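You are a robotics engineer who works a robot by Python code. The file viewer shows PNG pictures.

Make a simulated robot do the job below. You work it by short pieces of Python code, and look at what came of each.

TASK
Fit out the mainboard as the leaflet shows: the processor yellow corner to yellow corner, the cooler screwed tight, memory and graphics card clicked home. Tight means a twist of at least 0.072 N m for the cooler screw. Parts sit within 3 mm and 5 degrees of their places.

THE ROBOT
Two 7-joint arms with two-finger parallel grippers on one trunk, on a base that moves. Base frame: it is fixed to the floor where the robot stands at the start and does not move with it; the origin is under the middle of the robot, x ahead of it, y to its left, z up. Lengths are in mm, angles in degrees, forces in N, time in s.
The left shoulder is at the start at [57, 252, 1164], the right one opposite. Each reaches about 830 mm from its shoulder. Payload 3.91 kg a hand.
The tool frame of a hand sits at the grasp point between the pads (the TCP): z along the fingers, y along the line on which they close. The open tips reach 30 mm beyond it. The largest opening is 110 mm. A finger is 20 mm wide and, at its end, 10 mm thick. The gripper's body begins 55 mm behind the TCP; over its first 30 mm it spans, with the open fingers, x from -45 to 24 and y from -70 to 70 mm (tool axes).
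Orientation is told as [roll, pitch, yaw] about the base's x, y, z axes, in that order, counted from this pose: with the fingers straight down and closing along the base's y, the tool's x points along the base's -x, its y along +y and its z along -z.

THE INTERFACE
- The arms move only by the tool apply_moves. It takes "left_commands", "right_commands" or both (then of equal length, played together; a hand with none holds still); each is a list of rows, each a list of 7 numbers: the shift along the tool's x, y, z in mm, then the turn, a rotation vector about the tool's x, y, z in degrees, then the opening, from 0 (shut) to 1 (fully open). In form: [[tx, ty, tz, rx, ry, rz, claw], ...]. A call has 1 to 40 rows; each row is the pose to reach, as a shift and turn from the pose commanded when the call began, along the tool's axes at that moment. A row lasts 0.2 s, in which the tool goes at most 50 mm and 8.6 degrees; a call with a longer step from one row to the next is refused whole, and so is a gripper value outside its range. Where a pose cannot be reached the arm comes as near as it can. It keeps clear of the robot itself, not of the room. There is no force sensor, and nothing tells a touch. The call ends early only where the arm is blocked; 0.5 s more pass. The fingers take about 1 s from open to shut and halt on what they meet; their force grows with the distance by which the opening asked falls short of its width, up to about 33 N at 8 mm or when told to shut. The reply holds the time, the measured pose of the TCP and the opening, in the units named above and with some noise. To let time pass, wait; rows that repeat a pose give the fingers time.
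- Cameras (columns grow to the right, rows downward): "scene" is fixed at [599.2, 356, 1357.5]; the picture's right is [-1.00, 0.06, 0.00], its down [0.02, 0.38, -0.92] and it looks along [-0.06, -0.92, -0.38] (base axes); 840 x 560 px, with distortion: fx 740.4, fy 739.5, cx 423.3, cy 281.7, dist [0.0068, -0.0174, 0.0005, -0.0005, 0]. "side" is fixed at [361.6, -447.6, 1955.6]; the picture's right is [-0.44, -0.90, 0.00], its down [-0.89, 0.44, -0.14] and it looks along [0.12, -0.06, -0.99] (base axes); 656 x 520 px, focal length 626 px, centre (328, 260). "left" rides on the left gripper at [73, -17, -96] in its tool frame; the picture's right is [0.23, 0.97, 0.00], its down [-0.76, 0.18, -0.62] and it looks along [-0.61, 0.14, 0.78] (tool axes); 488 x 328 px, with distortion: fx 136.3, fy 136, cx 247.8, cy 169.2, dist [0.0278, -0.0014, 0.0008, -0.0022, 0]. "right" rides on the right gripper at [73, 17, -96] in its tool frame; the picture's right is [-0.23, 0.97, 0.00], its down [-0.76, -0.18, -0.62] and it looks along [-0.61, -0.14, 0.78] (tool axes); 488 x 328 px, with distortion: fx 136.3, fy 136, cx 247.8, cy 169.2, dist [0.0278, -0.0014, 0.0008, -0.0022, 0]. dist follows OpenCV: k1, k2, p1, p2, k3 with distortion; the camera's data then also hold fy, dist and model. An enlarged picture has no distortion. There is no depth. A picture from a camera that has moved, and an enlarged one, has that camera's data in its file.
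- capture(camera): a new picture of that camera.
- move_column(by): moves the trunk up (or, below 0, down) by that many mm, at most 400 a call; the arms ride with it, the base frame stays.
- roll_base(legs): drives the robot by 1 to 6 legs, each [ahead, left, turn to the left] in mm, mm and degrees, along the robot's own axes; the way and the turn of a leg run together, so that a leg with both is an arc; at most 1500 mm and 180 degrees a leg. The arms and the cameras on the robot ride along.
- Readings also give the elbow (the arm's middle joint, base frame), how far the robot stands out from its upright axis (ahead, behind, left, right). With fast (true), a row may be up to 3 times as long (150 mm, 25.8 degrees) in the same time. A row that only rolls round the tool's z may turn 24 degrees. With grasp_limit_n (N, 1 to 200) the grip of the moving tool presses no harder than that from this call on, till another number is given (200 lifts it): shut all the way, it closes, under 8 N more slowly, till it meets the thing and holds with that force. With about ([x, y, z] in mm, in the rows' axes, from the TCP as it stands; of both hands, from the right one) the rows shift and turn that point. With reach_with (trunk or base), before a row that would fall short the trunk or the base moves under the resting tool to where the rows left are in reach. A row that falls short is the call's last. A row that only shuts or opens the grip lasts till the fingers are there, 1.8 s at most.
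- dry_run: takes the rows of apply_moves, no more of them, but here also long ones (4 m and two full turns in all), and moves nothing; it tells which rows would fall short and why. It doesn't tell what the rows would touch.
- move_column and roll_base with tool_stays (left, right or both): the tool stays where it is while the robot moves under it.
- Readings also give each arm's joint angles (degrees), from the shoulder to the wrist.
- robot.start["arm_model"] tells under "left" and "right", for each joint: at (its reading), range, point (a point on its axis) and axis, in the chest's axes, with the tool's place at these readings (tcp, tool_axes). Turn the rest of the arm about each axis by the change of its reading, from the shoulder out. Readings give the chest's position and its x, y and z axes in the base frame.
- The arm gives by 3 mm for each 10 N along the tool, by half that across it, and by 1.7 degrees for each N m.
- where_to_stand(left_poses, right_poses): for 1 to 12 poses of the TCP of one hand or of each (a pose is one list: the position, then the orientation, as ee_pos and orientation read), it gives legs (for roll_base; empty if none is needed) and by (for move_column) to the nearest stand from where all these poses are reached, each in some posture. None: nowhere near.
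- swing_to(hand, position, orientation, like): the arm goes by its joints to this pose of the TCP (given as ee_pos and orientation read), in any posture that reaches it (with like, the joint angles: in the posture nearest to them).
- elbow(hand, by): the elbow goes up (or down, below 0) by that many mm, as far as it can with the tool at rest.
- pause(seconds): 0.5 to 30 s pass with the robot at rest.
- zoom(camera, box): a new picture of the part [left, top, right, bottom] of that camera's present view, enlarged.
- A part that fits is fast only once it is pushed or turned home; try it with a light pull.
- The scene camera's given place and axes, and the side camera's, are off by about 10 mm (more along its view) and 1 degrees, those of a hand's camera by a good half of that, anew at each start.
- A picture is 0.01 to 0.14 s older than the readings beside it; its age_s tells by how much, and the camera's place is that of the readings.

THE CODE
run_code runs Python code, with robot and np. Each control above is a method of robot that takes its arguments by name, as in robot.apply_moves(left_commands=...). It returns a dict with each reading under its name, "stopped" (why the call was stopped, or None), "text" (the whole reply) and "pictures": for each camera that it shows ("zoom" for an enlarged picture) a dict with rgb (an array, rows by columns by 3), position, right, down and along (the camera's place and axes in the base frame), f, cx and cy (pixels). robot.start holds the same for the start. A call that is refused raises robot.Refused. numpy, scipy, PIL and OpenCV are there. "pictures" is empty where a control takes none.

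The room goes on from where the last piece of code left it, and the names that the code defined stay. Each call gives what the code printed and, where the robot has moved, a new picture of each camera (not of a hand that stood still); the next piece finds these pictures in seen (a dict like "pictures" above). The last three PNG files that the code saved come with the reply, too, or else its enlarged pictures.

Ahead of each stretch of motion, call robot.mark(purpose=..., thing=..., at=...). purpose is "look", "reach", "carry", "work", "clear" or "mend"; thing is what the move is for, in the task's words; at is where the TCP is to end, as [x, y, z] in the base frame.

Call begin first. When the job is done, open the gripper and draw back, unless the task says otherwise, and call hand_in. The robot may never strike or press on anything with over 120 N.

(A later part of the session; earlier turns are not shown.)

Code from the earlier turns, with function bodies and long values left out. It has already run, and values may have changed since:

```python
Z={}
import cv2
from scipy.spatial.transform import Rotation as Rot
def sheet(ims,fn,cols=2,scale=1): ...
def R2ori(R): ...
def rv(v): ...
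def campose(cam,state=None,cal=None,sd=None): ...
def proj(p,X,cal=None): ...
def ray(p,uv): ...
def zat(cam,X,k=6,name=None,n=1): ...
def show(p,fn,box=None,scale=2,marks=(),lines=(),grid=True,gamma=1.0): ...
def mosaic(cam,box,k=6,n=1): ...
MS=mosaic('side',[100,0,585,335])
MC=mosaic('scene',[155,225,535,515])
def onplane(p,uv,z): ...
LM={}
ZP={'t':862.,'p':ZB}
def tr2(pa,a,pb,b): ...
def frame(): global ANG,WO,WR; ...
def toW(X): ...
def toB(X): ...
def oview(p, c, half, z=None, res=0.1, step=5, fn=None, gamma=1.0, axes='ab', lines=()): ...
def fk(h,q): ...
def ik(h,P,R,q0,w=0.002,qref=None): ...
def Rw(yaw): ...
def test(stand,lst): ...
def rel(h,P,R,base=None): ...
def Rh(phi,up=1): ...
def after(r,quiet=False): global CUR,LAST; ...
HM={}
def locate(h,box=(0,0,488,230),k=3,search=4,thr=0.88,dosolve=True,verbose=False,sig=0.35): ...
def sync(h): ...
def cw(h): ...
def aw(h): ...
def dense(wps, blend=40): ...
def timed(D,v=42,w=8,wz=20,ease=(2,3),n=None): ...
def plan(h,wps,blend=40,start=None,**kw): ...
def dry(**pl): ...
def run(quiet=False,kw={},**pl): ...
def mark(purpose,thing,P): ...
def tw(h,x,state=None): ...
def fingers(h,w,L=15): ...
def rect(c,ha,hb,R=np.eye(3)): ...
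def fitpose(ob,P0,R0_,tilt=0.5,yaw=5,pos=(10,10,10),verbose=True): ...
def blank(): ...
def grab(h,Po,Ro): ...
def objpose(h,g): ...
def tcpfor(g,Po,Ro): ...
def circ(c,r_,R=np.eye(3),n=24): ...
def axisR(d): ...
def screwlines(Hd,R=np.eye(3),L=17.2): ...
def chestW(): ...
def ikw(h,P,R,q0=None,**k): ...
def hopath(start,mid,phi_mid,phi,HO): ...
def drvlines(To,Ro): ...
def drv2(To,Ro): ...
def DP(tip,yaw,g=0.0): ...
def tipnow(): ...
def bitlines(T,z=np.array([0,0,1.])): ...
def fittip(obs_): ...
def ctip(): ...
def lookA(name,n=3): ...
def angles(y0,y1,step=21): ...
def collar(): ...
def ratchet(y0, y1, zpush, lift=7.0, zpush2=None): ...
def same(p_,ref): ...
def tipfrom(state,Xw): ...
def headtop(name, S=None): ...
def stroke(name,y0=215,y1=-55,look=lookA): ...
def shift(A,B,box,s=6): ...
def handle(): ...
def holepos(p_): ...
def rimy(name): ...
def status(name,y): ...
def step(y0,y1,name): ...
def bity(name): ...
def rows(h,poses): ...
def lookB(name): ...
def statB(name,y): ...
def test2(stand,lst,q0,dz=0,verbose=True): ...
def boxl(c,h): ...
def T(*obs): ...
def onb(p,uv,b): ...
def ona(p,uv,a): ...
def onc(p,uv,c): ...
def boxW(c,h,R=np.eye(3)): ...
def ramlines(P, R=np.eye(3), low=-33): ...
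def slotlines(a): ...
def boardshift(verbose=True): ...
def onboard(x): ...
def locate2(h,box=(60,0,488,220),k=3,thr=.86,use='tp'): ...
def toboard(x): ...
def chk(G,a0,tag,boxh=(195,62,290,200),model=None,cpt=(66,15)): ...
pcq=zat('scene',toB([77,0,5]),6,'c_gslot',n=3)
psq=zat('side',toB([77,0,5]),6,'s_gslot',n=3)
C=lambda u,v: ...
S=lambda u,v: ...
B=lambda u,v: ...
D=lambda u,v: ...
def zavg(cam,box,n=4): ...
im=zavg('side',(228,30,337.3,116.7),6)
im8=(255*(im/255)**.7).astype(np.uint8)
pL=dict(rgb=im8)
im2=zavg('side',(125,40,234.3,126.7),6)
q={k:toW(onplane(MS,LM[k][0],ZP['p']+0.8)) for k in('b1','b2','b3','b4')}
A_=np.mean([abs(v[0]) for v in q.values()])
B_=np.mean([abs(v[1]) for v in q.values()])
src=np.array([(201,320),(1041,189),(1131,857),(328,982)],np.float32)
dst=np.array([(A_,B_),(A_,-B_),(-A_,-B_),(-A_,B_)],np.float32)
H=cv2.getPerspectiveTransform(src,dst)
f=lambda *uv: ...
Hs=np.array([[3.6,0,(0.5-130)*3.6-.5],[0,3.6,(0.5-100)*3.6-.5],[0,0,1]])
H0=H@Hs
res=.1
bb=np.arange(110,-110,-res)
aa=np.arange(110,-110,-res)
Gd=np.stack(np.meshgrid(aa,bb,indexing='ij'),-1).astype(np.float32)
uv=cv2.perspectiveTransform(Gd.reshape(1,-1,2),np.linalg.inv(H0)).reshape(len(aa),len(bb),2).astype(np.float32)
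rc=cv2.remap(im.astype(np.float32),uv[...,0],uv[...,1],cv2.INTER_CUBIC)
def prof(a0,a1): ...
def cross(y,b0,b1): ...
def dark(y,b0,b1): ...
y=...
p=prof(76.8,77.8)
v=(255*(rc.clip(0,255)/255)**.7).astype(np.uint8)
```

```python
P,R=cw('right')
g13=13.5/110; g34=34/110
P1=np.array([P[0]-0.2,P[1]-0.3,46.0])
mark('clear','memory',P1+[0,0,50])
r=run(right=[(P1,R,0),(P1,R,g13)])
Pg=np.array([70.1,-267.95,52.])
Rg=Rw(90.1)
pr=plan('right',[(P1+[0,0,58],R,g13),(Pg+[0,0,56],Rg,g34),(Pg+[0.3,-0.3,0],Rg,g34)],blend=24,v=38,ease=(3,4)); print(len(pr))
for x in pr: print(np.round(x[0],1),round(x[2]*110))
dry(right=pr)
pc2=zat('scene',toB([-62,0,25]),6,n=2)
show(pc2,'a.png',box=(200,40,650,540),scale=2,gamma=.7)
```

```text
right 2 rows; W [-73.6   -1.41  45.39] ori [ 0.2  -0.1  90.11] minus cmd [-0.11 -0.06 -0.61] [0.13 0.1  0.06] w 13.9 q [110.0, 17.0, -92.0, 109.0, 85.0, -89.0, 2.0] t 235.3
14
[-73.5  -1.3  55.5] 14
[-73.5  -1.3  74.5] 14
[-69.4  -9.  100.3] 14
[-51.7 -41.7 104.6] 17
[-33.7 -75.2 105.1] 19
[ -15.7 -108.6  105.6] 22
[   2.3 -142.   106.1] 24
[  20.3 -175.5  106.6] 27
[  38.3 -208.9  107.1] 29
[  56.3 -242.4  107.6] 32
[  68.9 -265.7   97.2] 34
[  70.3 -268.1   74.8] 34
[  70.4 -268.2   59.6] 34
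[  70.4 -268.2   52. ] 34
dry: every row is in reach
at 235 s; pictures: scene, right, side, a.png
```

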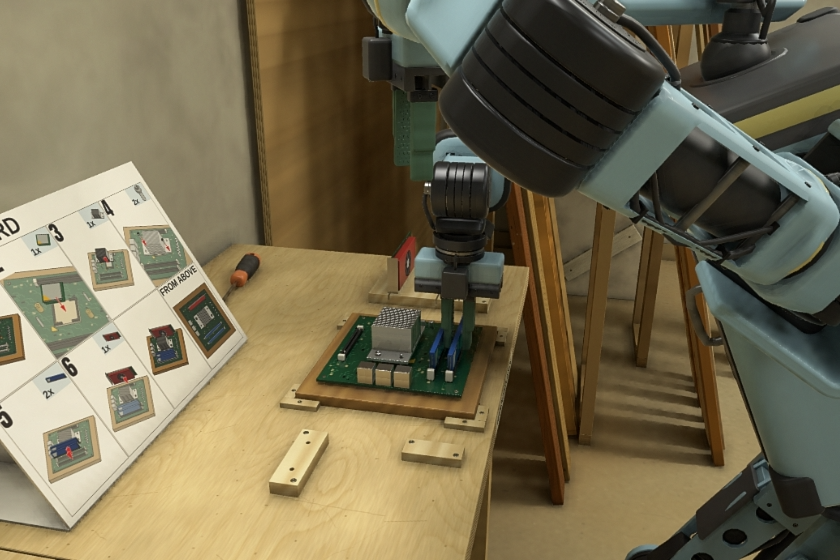

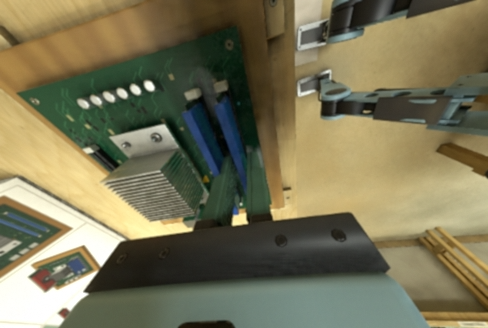

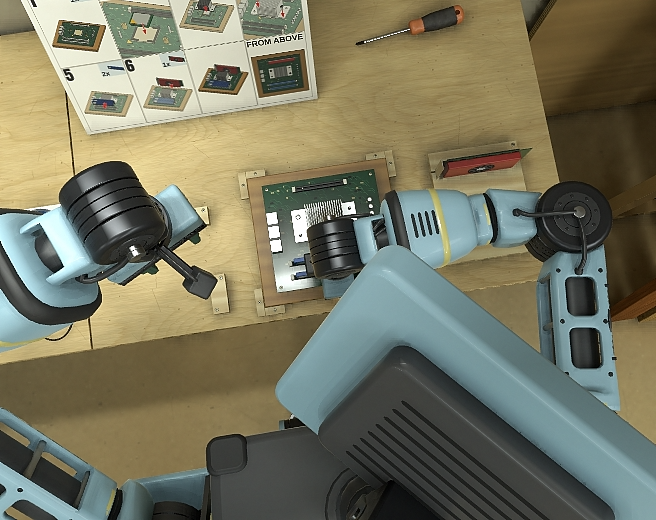

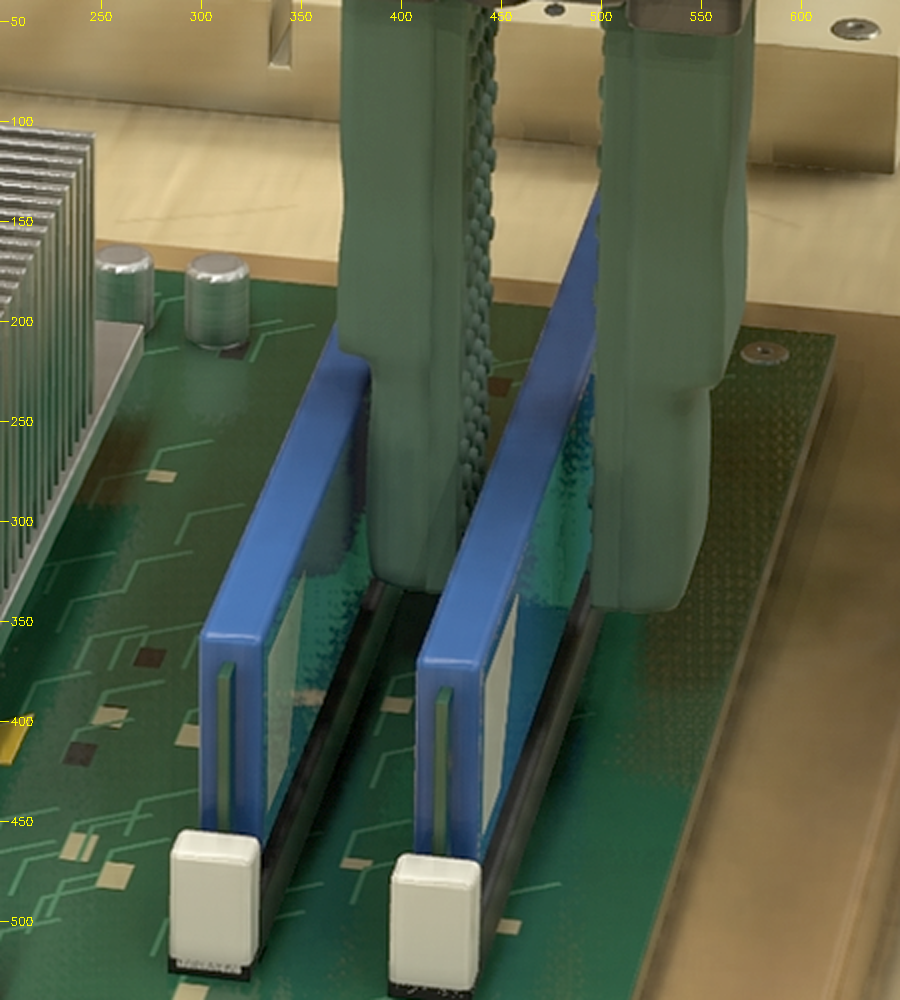

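```python
mark('reach','graphics card',Pg)
r=run(right=pr)
BS=boardshift()
def gpulines(P,R=np.eye(3)):
    P=np.array(P,float); out=[]
    for (a0,a1,b0,b1,c0,c1) in [(-.8,.8,-95,60,-58,0),(-13.8,-.8,-75,50,-58,-4),(.8,3.8,-75,50,-58,-4),(-13.8,4,60,60.8,-58.5,4),(-.8,.8,-42,42,-65,-58)]:
        out+=boxW(P+R@np.array([a0+a1,b0+b1,c0+c1])/2,np.array([a1-a0,b1-b0,c1-c0])/2,R)
    return out
p=locate2('right',(20,0,470,230))
GP0=np.array([75.1,-267.95,52.9])
pD=mosaic('right',(170,20,290,230),6); pc2=zat('scene',toB([70,-268,30]),6,n=2)
L=gpulines(GP0)
a=show(pD,None,scale=.85,lines=L+fingers('right',34),gamma=.8); b=show(pc2,None,box=(270,50,570,500),scale=2.4,lines=L+fingers('right',34),gamma=.8)
sheet([a,b],'a.png')
```

```text
right 14 rows; W [  70.62 -269.75   51.19] ori [-0.1   0.   90.21] minus cmd [ 0.22 -1.5  -0.81] [ 0.   -0.1   0.11] w 33.8 q [110.0, 47.0, -89.0, 92.0, 87.0, -87.0, -45.0] t 238.7
32 marks; shift [ 0.02 -0.48] turn 0.12362502397923829 rms 0.06431588464597694
right 24 marks; med res 0.49 TCP W [  70.16 -269.69   50.27] ori [-0.04  0.09 90.18] sd [0.09 0.08 0.05 0.03 0.03 0.02]
at 239 s; pictures: scene, right, side, a.png
```

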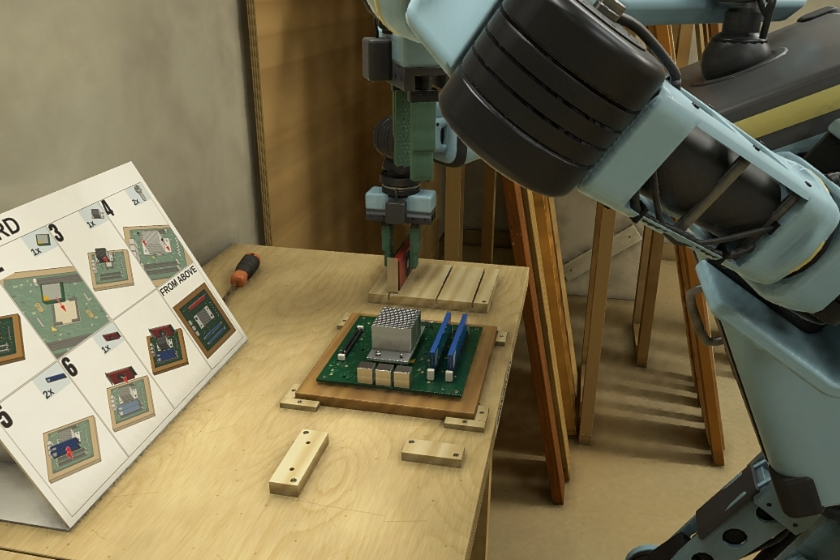

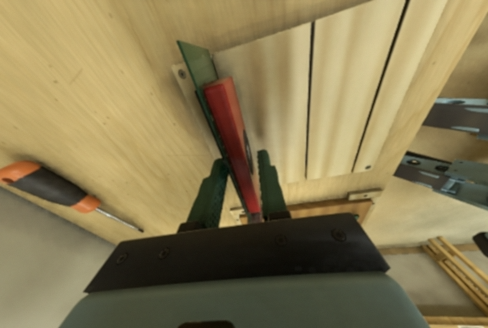

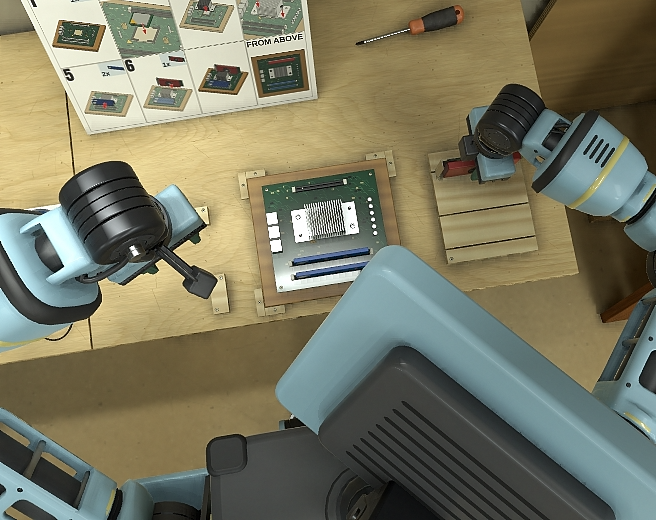

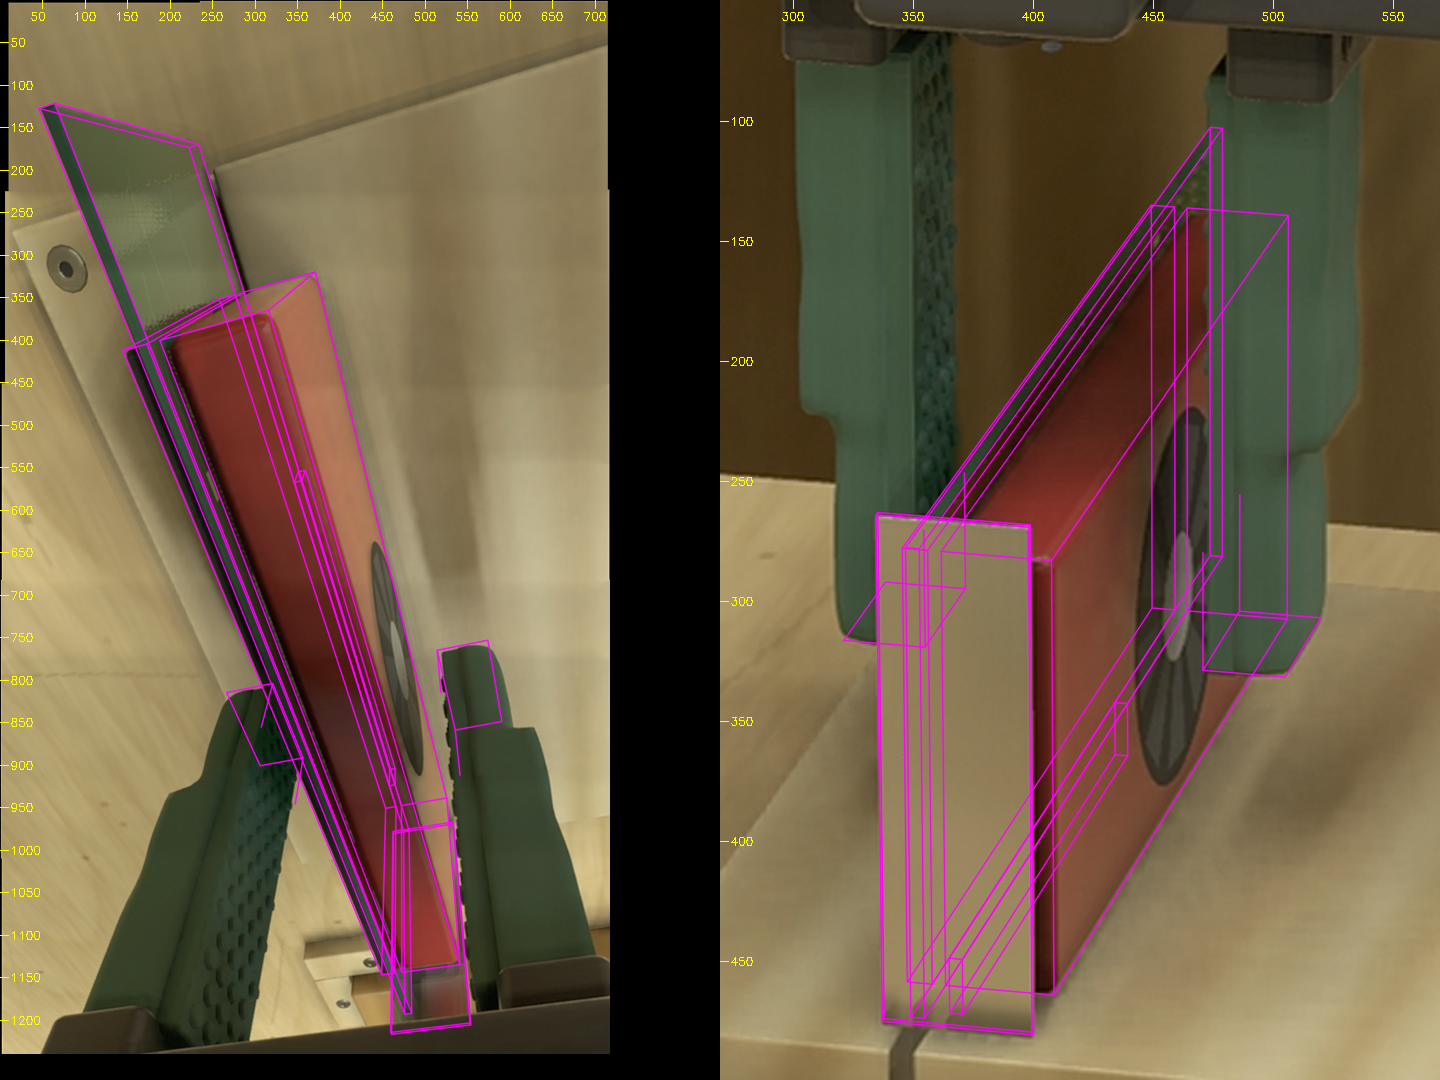

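```python
P,R=cw('right')
r=run(right=[(P,R,0.0)],kw=dict(grasp_limit_n=200))
p=locate2('right',(20,0,470,230))
pD=mosaic('right',(170,20,290,230),6); pc2=zat('scene',toB([70,-268,30]),6,n=3); Z['gpu_grip']=pD; Z['gpu_gripc']=pc2
a=show(pD,None,box=(20,90,420,450),scale=2.6,lines=L,gamma=.7); b=show(pc2,None,box=(310,230,440,500),scale=3.6,lines=L,gamma=.7)
sheet([a,b],'a.png')
```

```text
right 1 rows; W [  70.62 -269.75   51.19] ori [-0.2   0.   90.21] minus cmd [ 0.22 -1.5  -0.81] [ 0.   -0.2   0.11] w 17.8 q [110.0, 47.0, -89.0, 92.0, 86.0, -87.0, -45.0] t 239.5
right 26 marks; med res 0.37 TCP W [  70.09 -269.63   50.3 ] ori [-0.07  0.09 90.17] sd [0.09 0.08 0.05 0.03 0.03 0.02]
at 240 s; pictures: scene, right, side
```

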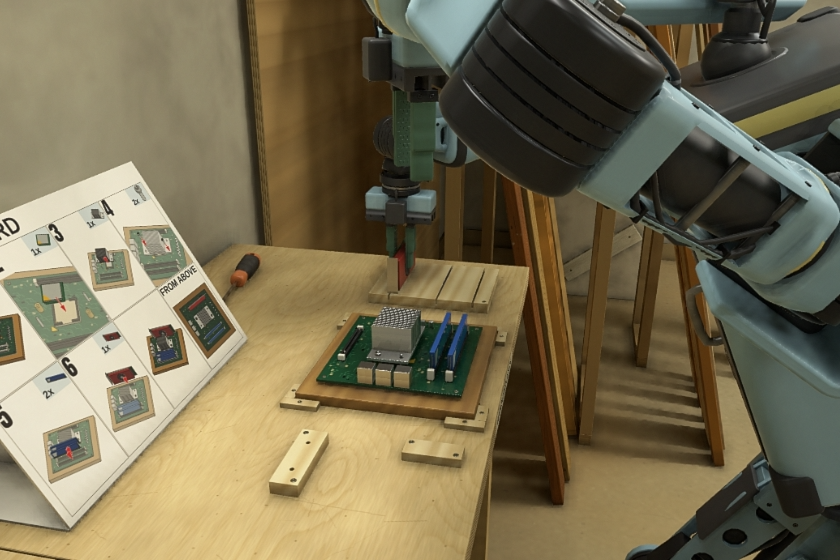

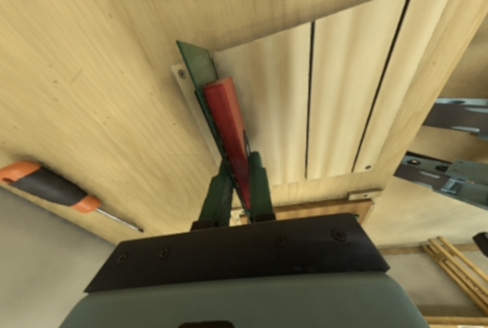

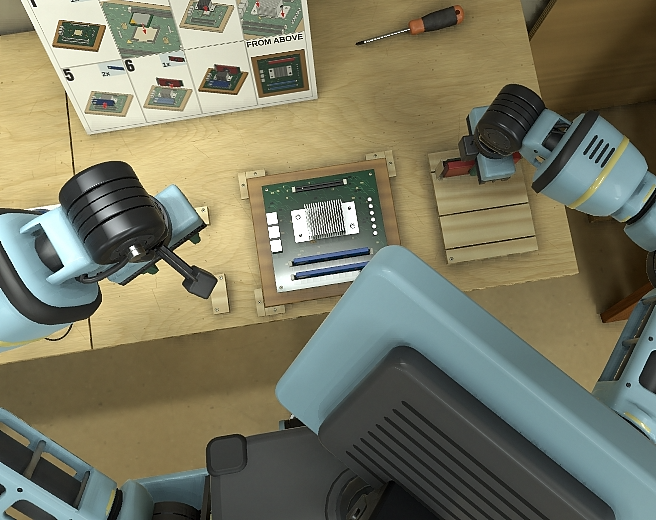

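View /workdir/runs/start0/a.png

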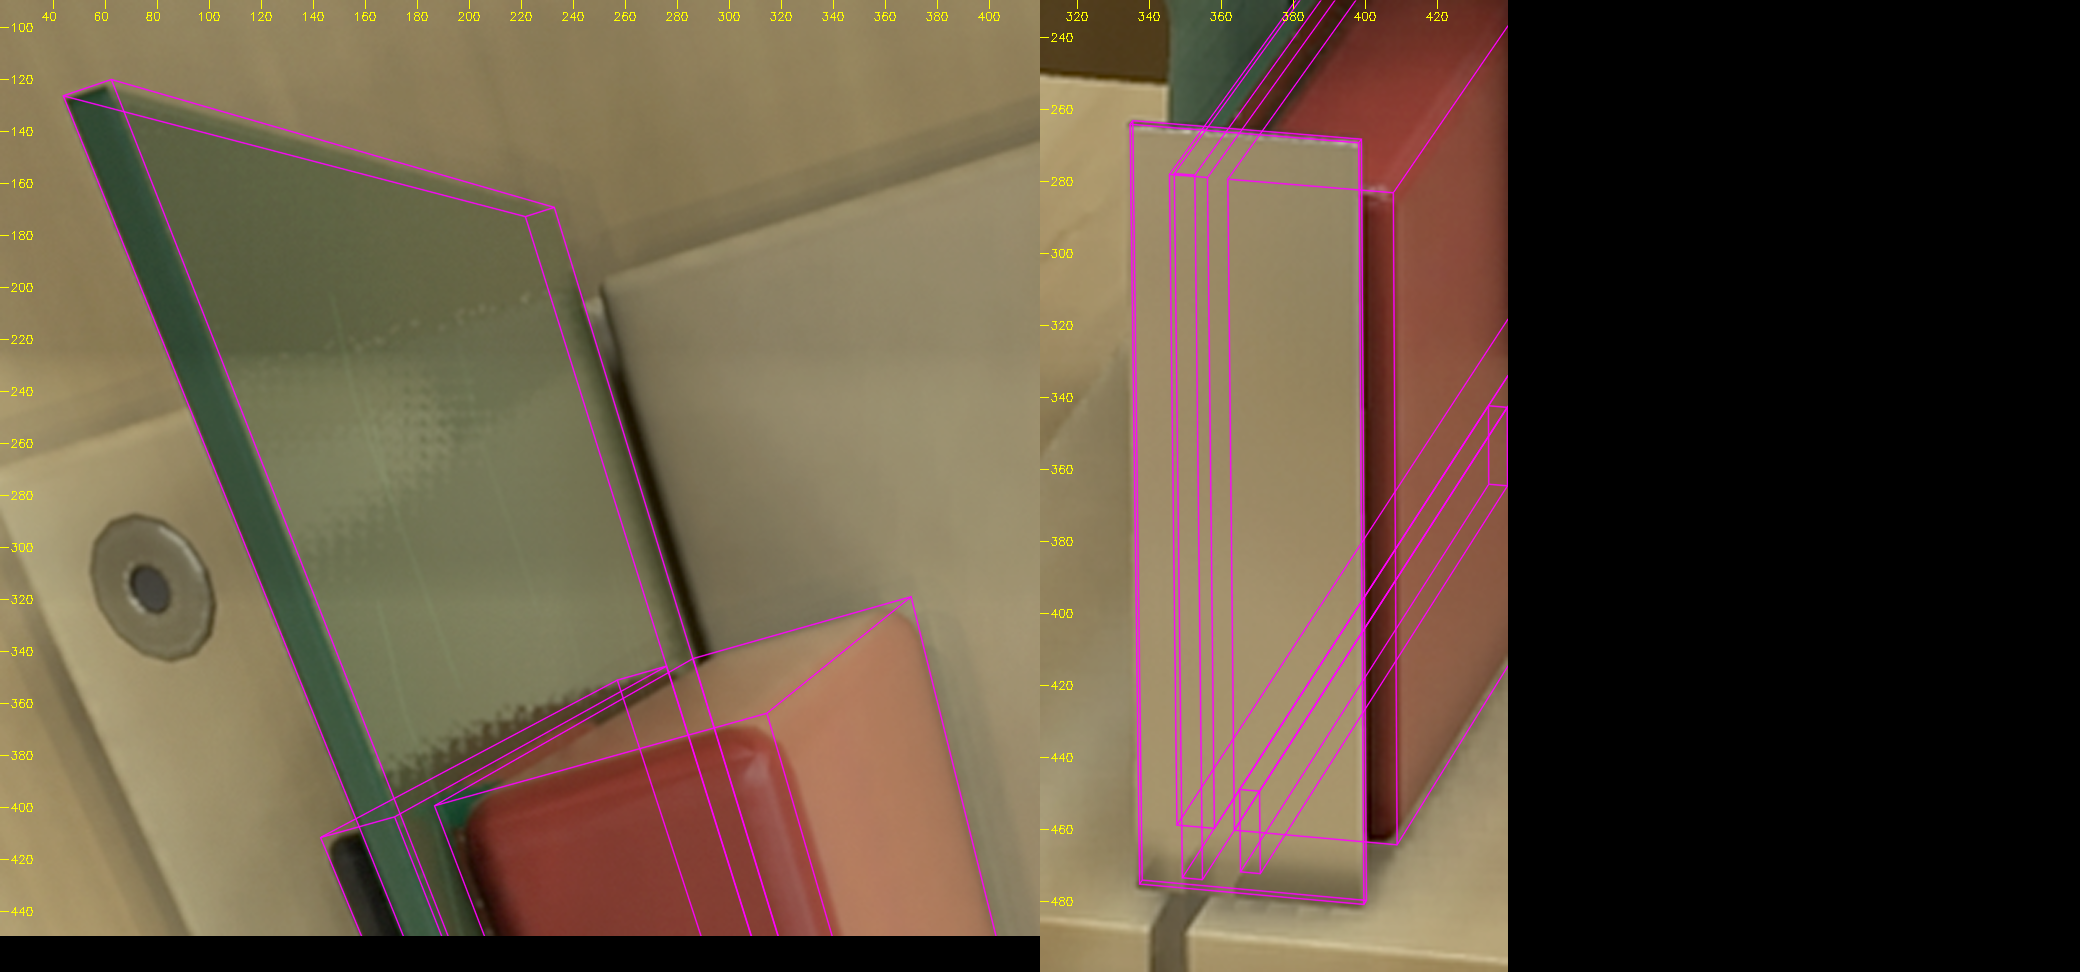

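```python
G3=grab('right',GP0,np.eye(3)); print(G3[0])
Rb=rv([0,0,np.degrees(BS[2])])
Pt,Rt=tcpfor(G3,onboard([78,0,78.5]),Rb); print(Pt,R2ori(Rt))
P,R=cw('right')
Rc_=Rw(R2ori(Rt)[2]-0.03)
mark('carry','graphics card',Pt+[0,0,-11.5])
pr=plan('right',[(P+[0,0,46],R,0),(np.r_[Pt[:2],98],Rc_,0),(Pt,Rc_,0)],blend=22,v=36,ease=(3,5)); print(len(pr))
for x in pr: print(np.round(x[0],1))
d=dry(right=pr)
if 'every row' in d['text']:
    r=run(right=pr)
def chkg(tag):
    p=locate2('right')
    Po,Ro=objpose('right',G3); print('obj on board',toboard(Po),'tab bottom',toboard(Po+Ro@[0,0,-65]),np.degrees(Rot.from_matrix(Ro).as_rotvec())-[0,0,np.degrees(BS[2])],' cmd-actual',cw('right')[0]-aw('right')[0])
    L=gpulines(Po,Ro)
    pD=mosaic('right',(170,20,290,230),6); pc2=zat('scene',toB([72,0,35]),6,n=3); Z[tag]=pD; Z[tag+'c']=pc2
    a=show(pD,None,box=(20,90,520,790),scale=1.4,lines=L,gamma=.7); b=show(pc2,None,box=(270,110,540,560),scale=2.2,lines=L,gamma=.7)
    sheet([a,b],'a.png')
    b=show(pc2,'b.png',box=(290,300,500,560),scale=4,gamma=.5)
chkg('g_a')
```

```text
[-1.66 -5.02 -2.6 ]
[73.01 -2.   75.9 ] [-0.07  0.09 90.29]
13
[  70.4 -268.3   60.8]
[  70.4 -268.2   78.5]
[  70.6 -252.9   97.4]
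[  70.9 -217.6   98. ]
[  71.2 -182.2   98. ]
[  71.6 -146.9   98. ]
[  71.9 -111.5   98. ]
[ 72.3 -76.2  98. ]
[ 72.6 -46.7  98. ]
[ 72.8 -23.1  98. ]
[73.  -6.8 92.4]
[73.  -2.2 81.8]
[73.  -2.  75.9]
dry: every row is in reach
right 13 rows; W [74.52 -2.6  75.19] ori [-0.1   0.   90.21] minus cmd [ 1.51 -0.6  -0.7 ] [ 0.   -0.1  -0.05] w 17.8 q [113.0, 10.0, -89.0, 75.0, 88.0, -90.0, -25.0] t 242.6
right 15 marks; med res 0.38 TCP W [73.31 -2.89 75.71] ori [ 0.05  0.   90.2 ] sd [0.12 0.08 0.08 0.04 0.06 0.02]
obj on board [78.3  -0.91 78.3 ] tab bottom [78.17 -0.82 13.3 ] [ 0.08  0.11 -0.09]  cmd-actual [-0.3   0.9   0.19]
at 243 s; pictures: scene, right, side, a.png, b.png
```

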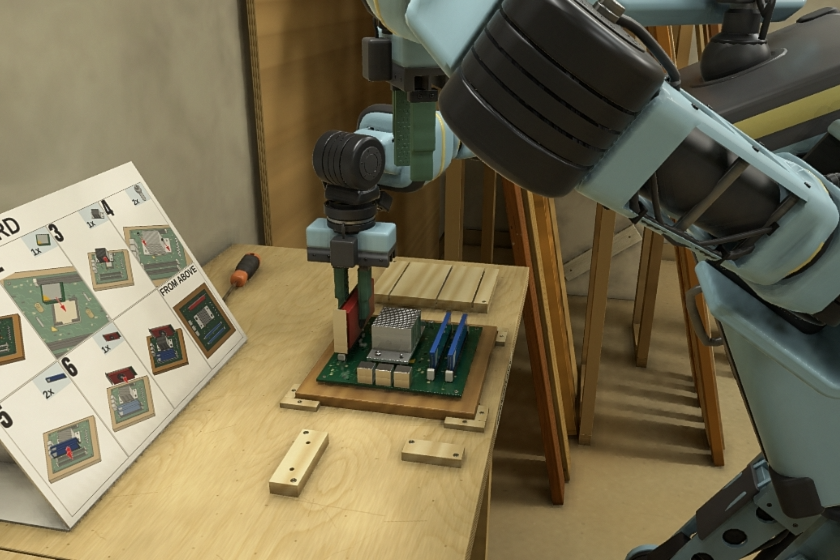

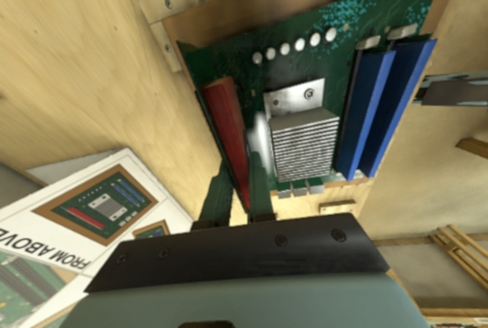

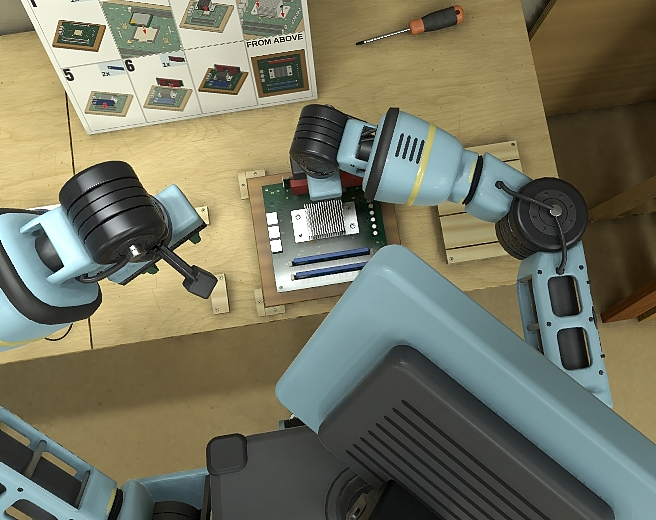

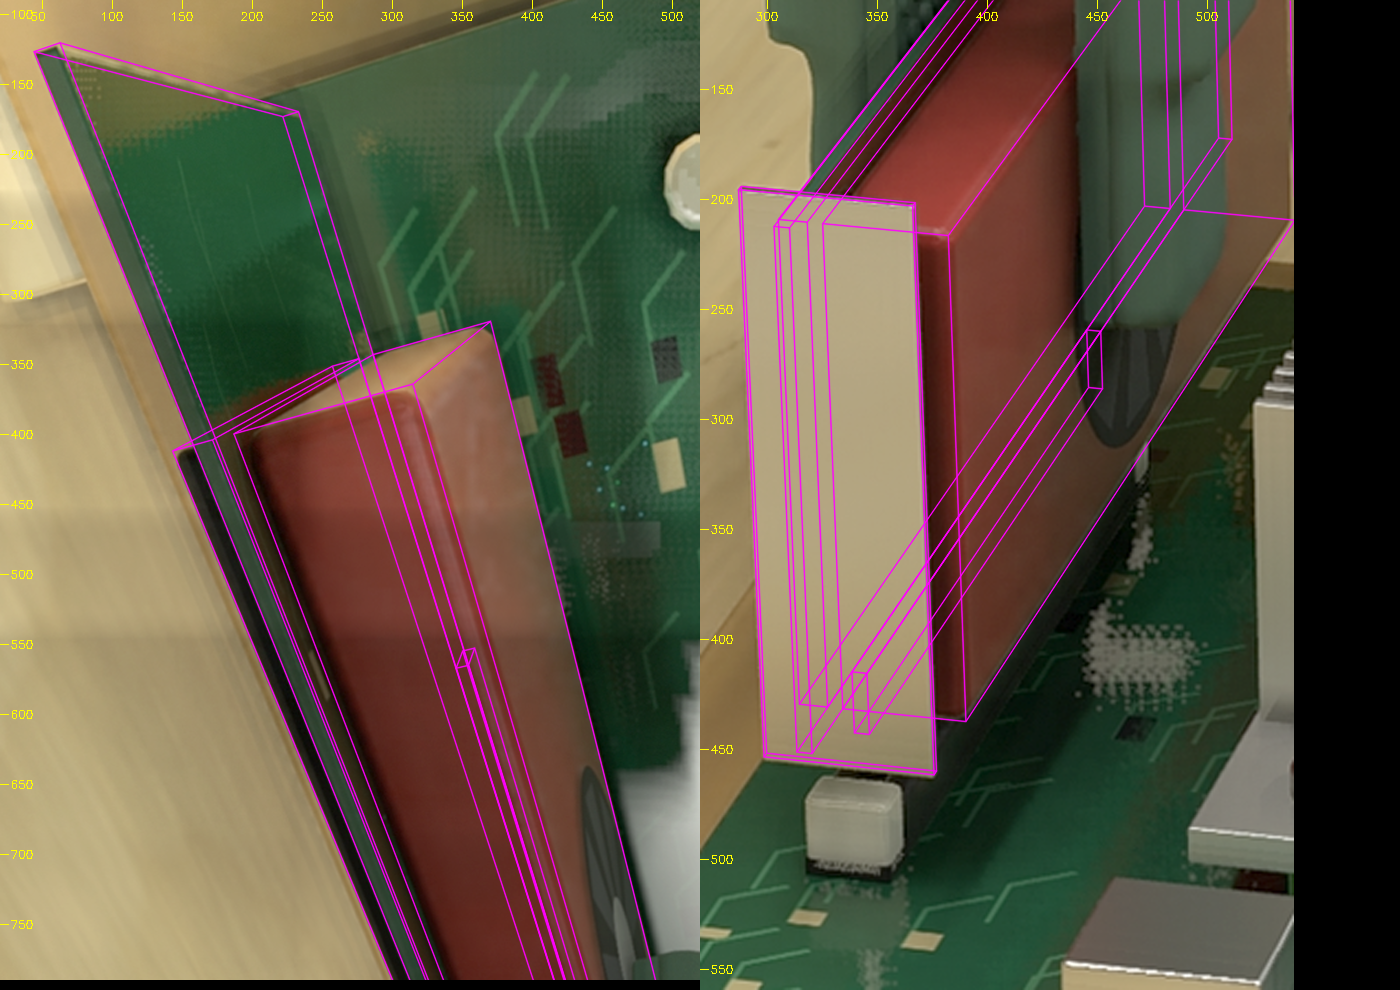

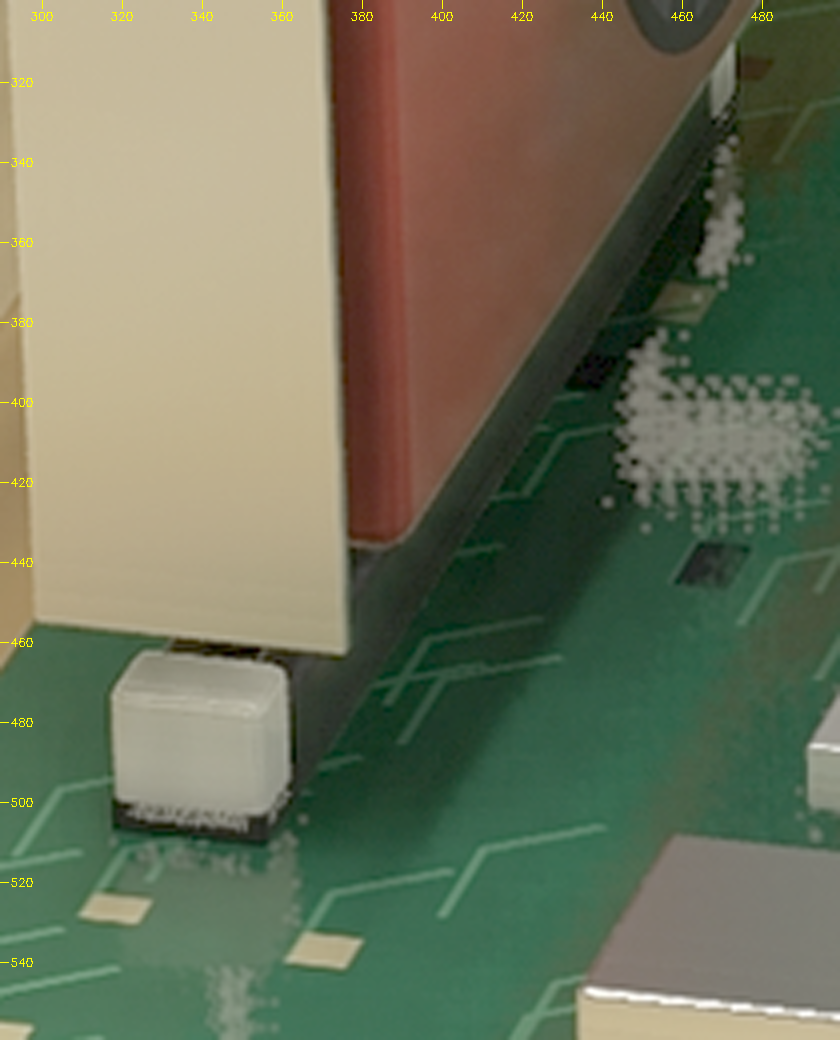

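```python
ims=[oview(MS,(78,b,7),(8,8),res=.04,step=2,gamma=.55) for b in(40,-40)]+[oview(MC,(78,b,7),(8,8),res=.04,step=2,gamma=.55) for b in(18,-30)]
cands=[k for k,v in HM.items()]
best=[]
for k,v in Z.items():
    if isinstance(v,dict) and v.get('cam') in('left','right') and v['state']<94:
        try:
            uv=proj(v,toB([78,0,7])); P_,R_=campose(v['cam'],v['state']); d=(toB([78,0,7])-P_)@R_
            if d[2]>0 and 0<uv[0]<v['rgb'].shape[1] and 0<uv[1]<v['rgb'].shape[0]: best.append((k,round(np.linalg.norm(d)),round(v['f']),np.round(toW(P_)).tolist()))
        except Exception as e: pass
print(best)
ims+=[oview(psq,(78,b,7),(8,8),res=.04,step=2,gamma=.55) for b in(40,-40)]+[oview(pcq,(78,b,7),(8,8),res=.04,step=2,gamma=.55) for b in(18,-30)]
sheet(ims,'a.png',cols=4)
```

```text
[('r0_board', 537, 558, [-301.0, 24.0, 386.0]), ('l0_board', 703, 339, [-383.0, 353.0, 404.0]), ('r0_fa', 537, 500, [-301.0, 24.0, 386.0]), ('l27', 441, 410, [110.0, -72.0, 441.0]), ('l27b', 441, 820, [110.0, -72.0, 441.0]), ('l28', 356, 410, [112.0, -70.0, 355.0]), ('l29', 356, 820, [111.0, -70.0, 355.0]), ('l30', 308, 820, [96.0, 88.0, 302.0]), ('r30', 382, 680, [55.0, -275.0, 271.0]), ('r57', 382, 818, [55.0, -276.0, 271.0]), ('r58', 383, 817, [55.0, -276.0, 271.0]), ('r59', 383, 818, [55.0, -276.0, 271.0]), ('r60', 383, 817, [55.0, -276.0, 271.0]), ('r61', 383, 820, [55.0, -276.0, 271.0]), ('r62', 383, 818, [55.0, -276.0, 271.0]), ('r63', 383, 817, [55.0, -277.0, 271.0]), ('r65', 383, 818, [55.0, -277.0, 271.0]), ('r66', 383, 817, [55.0, -276.0, 271.0]), ('r67_15', 383, 818, [55.0, -276.0, 271.0]), ('r67_-20', 383, 817, [55.0, -277.0, 271.0]), ('r67_-55', 383, 817, [55.0, -276.0, 272.0])]
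at 243 s; pictures: a.png
```

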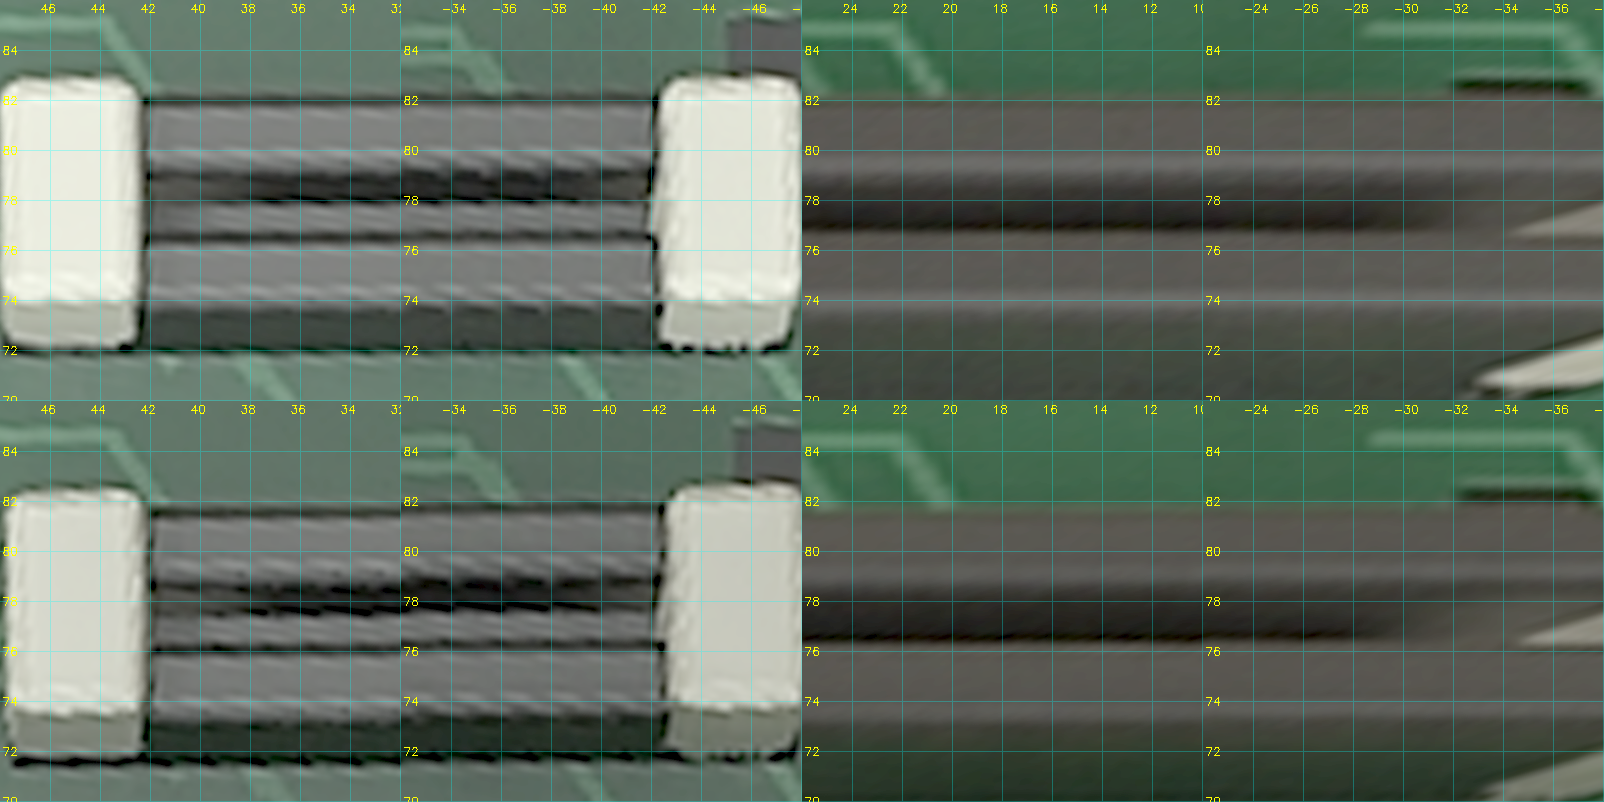

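```python
P,R=cw('right')
P1=P+[-0.25,0.8,-3.0]; R1=rv([0,0,0.04])@R
mark('carry','graphics card',P1)
r=run(right=[(P+[-0.25,0.8,-1.5],R1,0),(P1,R1,0),(P1,R1,0)])
chkg('g_b')
```

```text
right 3 rows; W [72.82 -2.19 72.69] ori [-0.1   0.   90.21] minus cmd [ 0.06 -0.99 -0.2 ] [ 0.   -0.1  -0.09] w 17.8 q [112.0, 10.0, -89.0, 75.0, 88.0, -90.0, -24.0] t 243.2
right 12 marks; med res 0.38 TCP W [72.13 -1.81 73.2 ] ori [ 0.05  0.03 90.22] sd [0.13 0.1  0.11 0.04 0.07 0.03]
obj on board [77.12  0.17 75.79] tab bottom [76.99  0.25 10.79] [ 0.06  0.12 -0.07]  cmd-actual [ 0.64  0.62 -0.3 ]
at 243 s; pictures: scene, side, a.png, b.png
```

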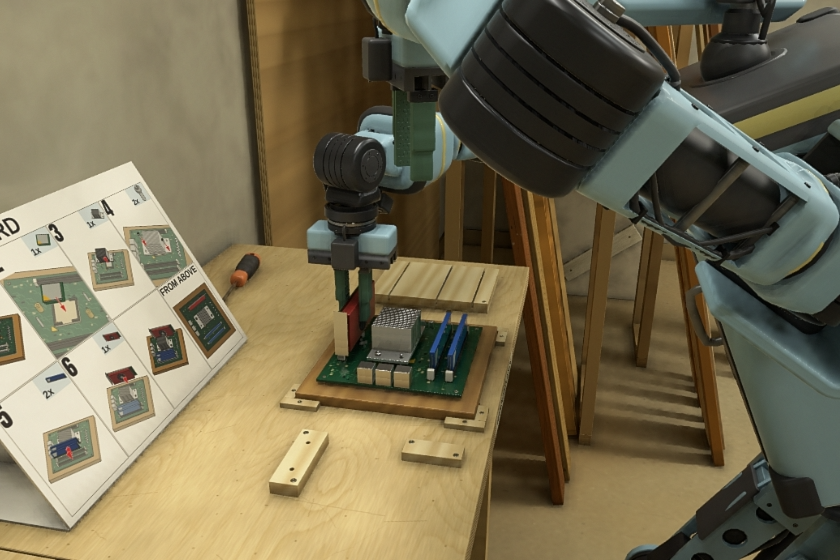

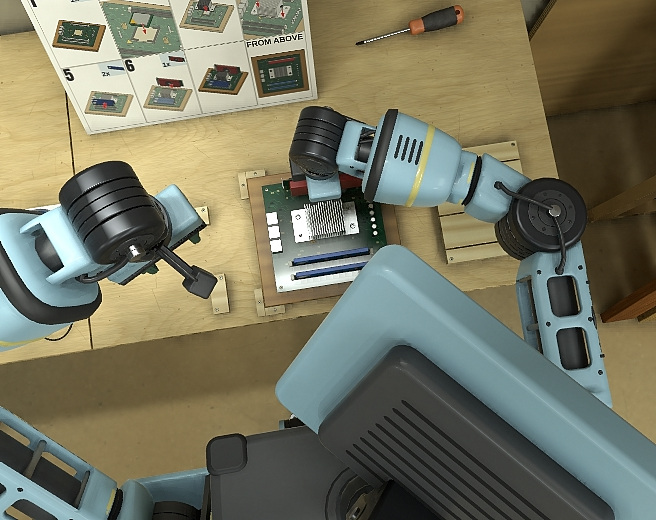

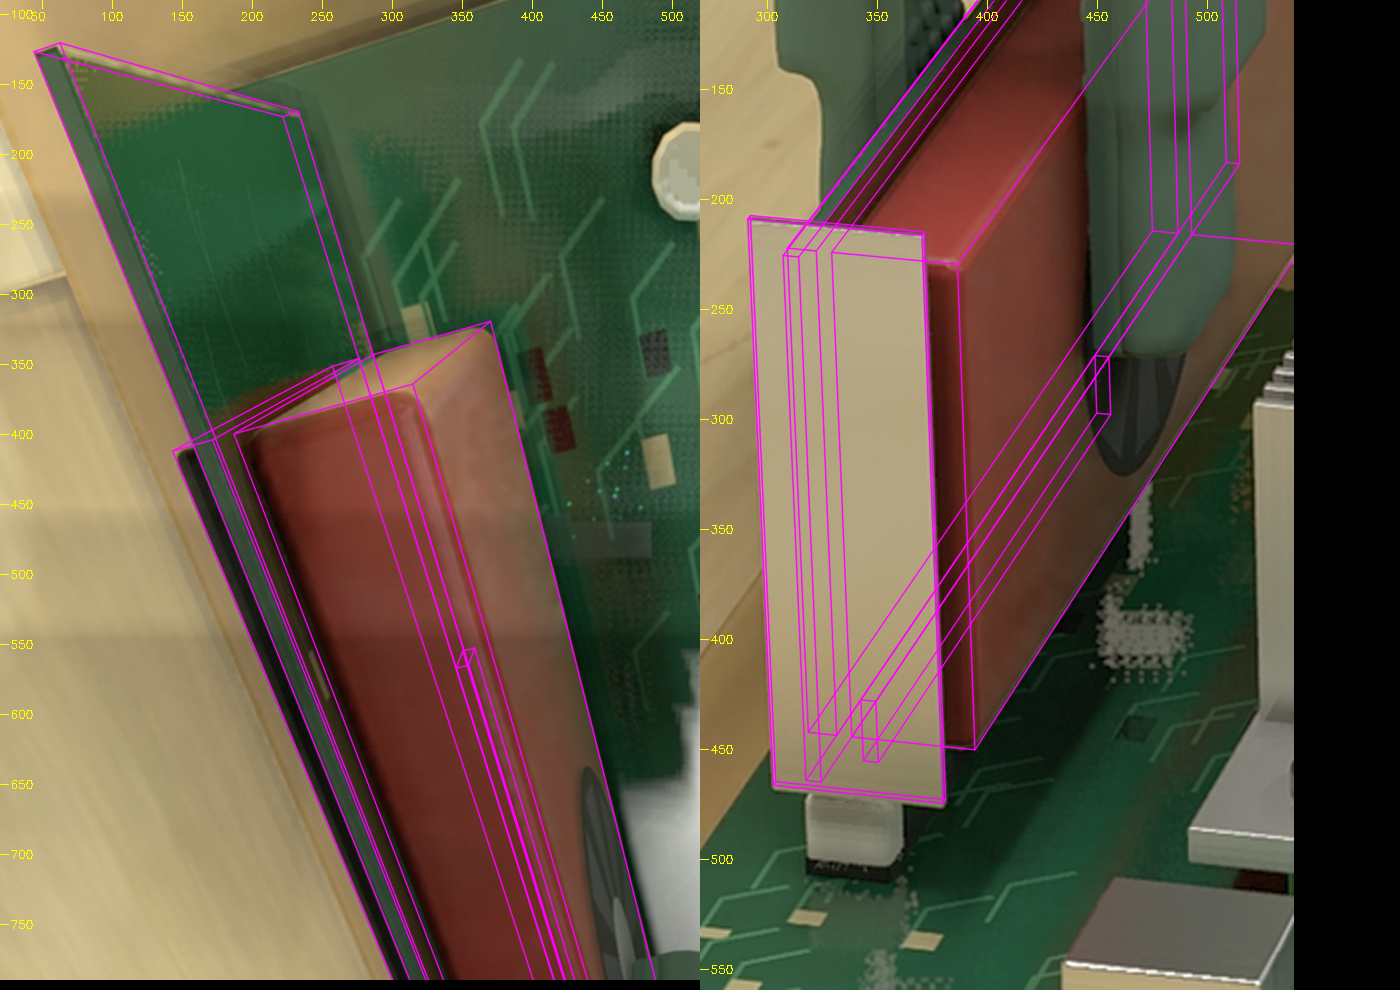

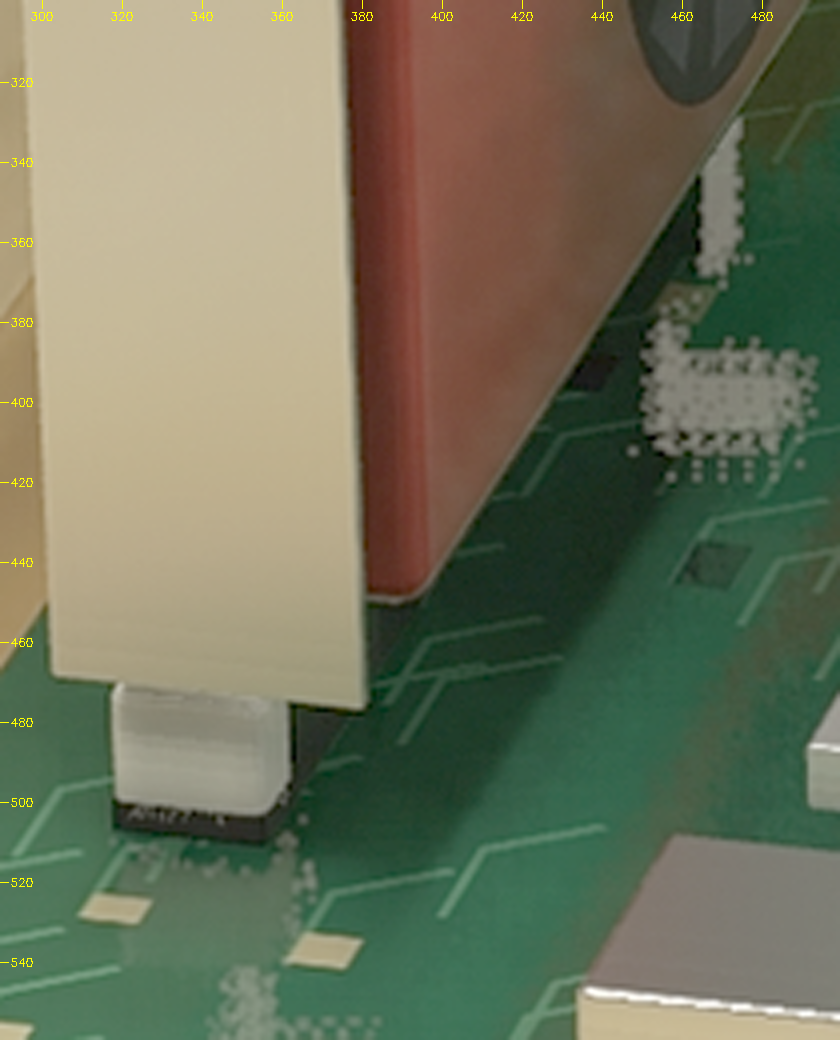

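```python
P,R=cw('right')
d=np.array([0.85,-0.2,0]); P1=P+d+[0,0,-4.2]
mark('carry','graphics card',P1)
r=run(right=[(P+d,R,0),(P+d+[0,0,-1],R,0),(P+d+[0,0,-2.7],R,0),(P1,R,0)])
chkg('g_c')
```

```text
right 4 rows; W [73.61 -2.36 68.99] ori [-0.1   0.   90.21] minus cmd [-0.01 -0.97  0.3 ] [ 0.   -0.1  -0.09] w 17.8 q [112.0, 10.0, -89.0, 75.0, 87.0, -90.0, -25.0] t 244.3
right 12 marks; med res 0.41 TCP W [73.34 -2.06 69.35] ori [ 0.06  0.01 90.23] sd [0.11 0.1  0.12 0.04 0.06 0.03]
obj on board [78.33 -0.08 71.95] tab bottom [78.19  0.02  6.95] [ 0.08  0.13 -0.06]  cmd-actual [ 0.28  0.67 -0.66]
at 244 s; pictures: scene, right, side, a.png, b.png
```

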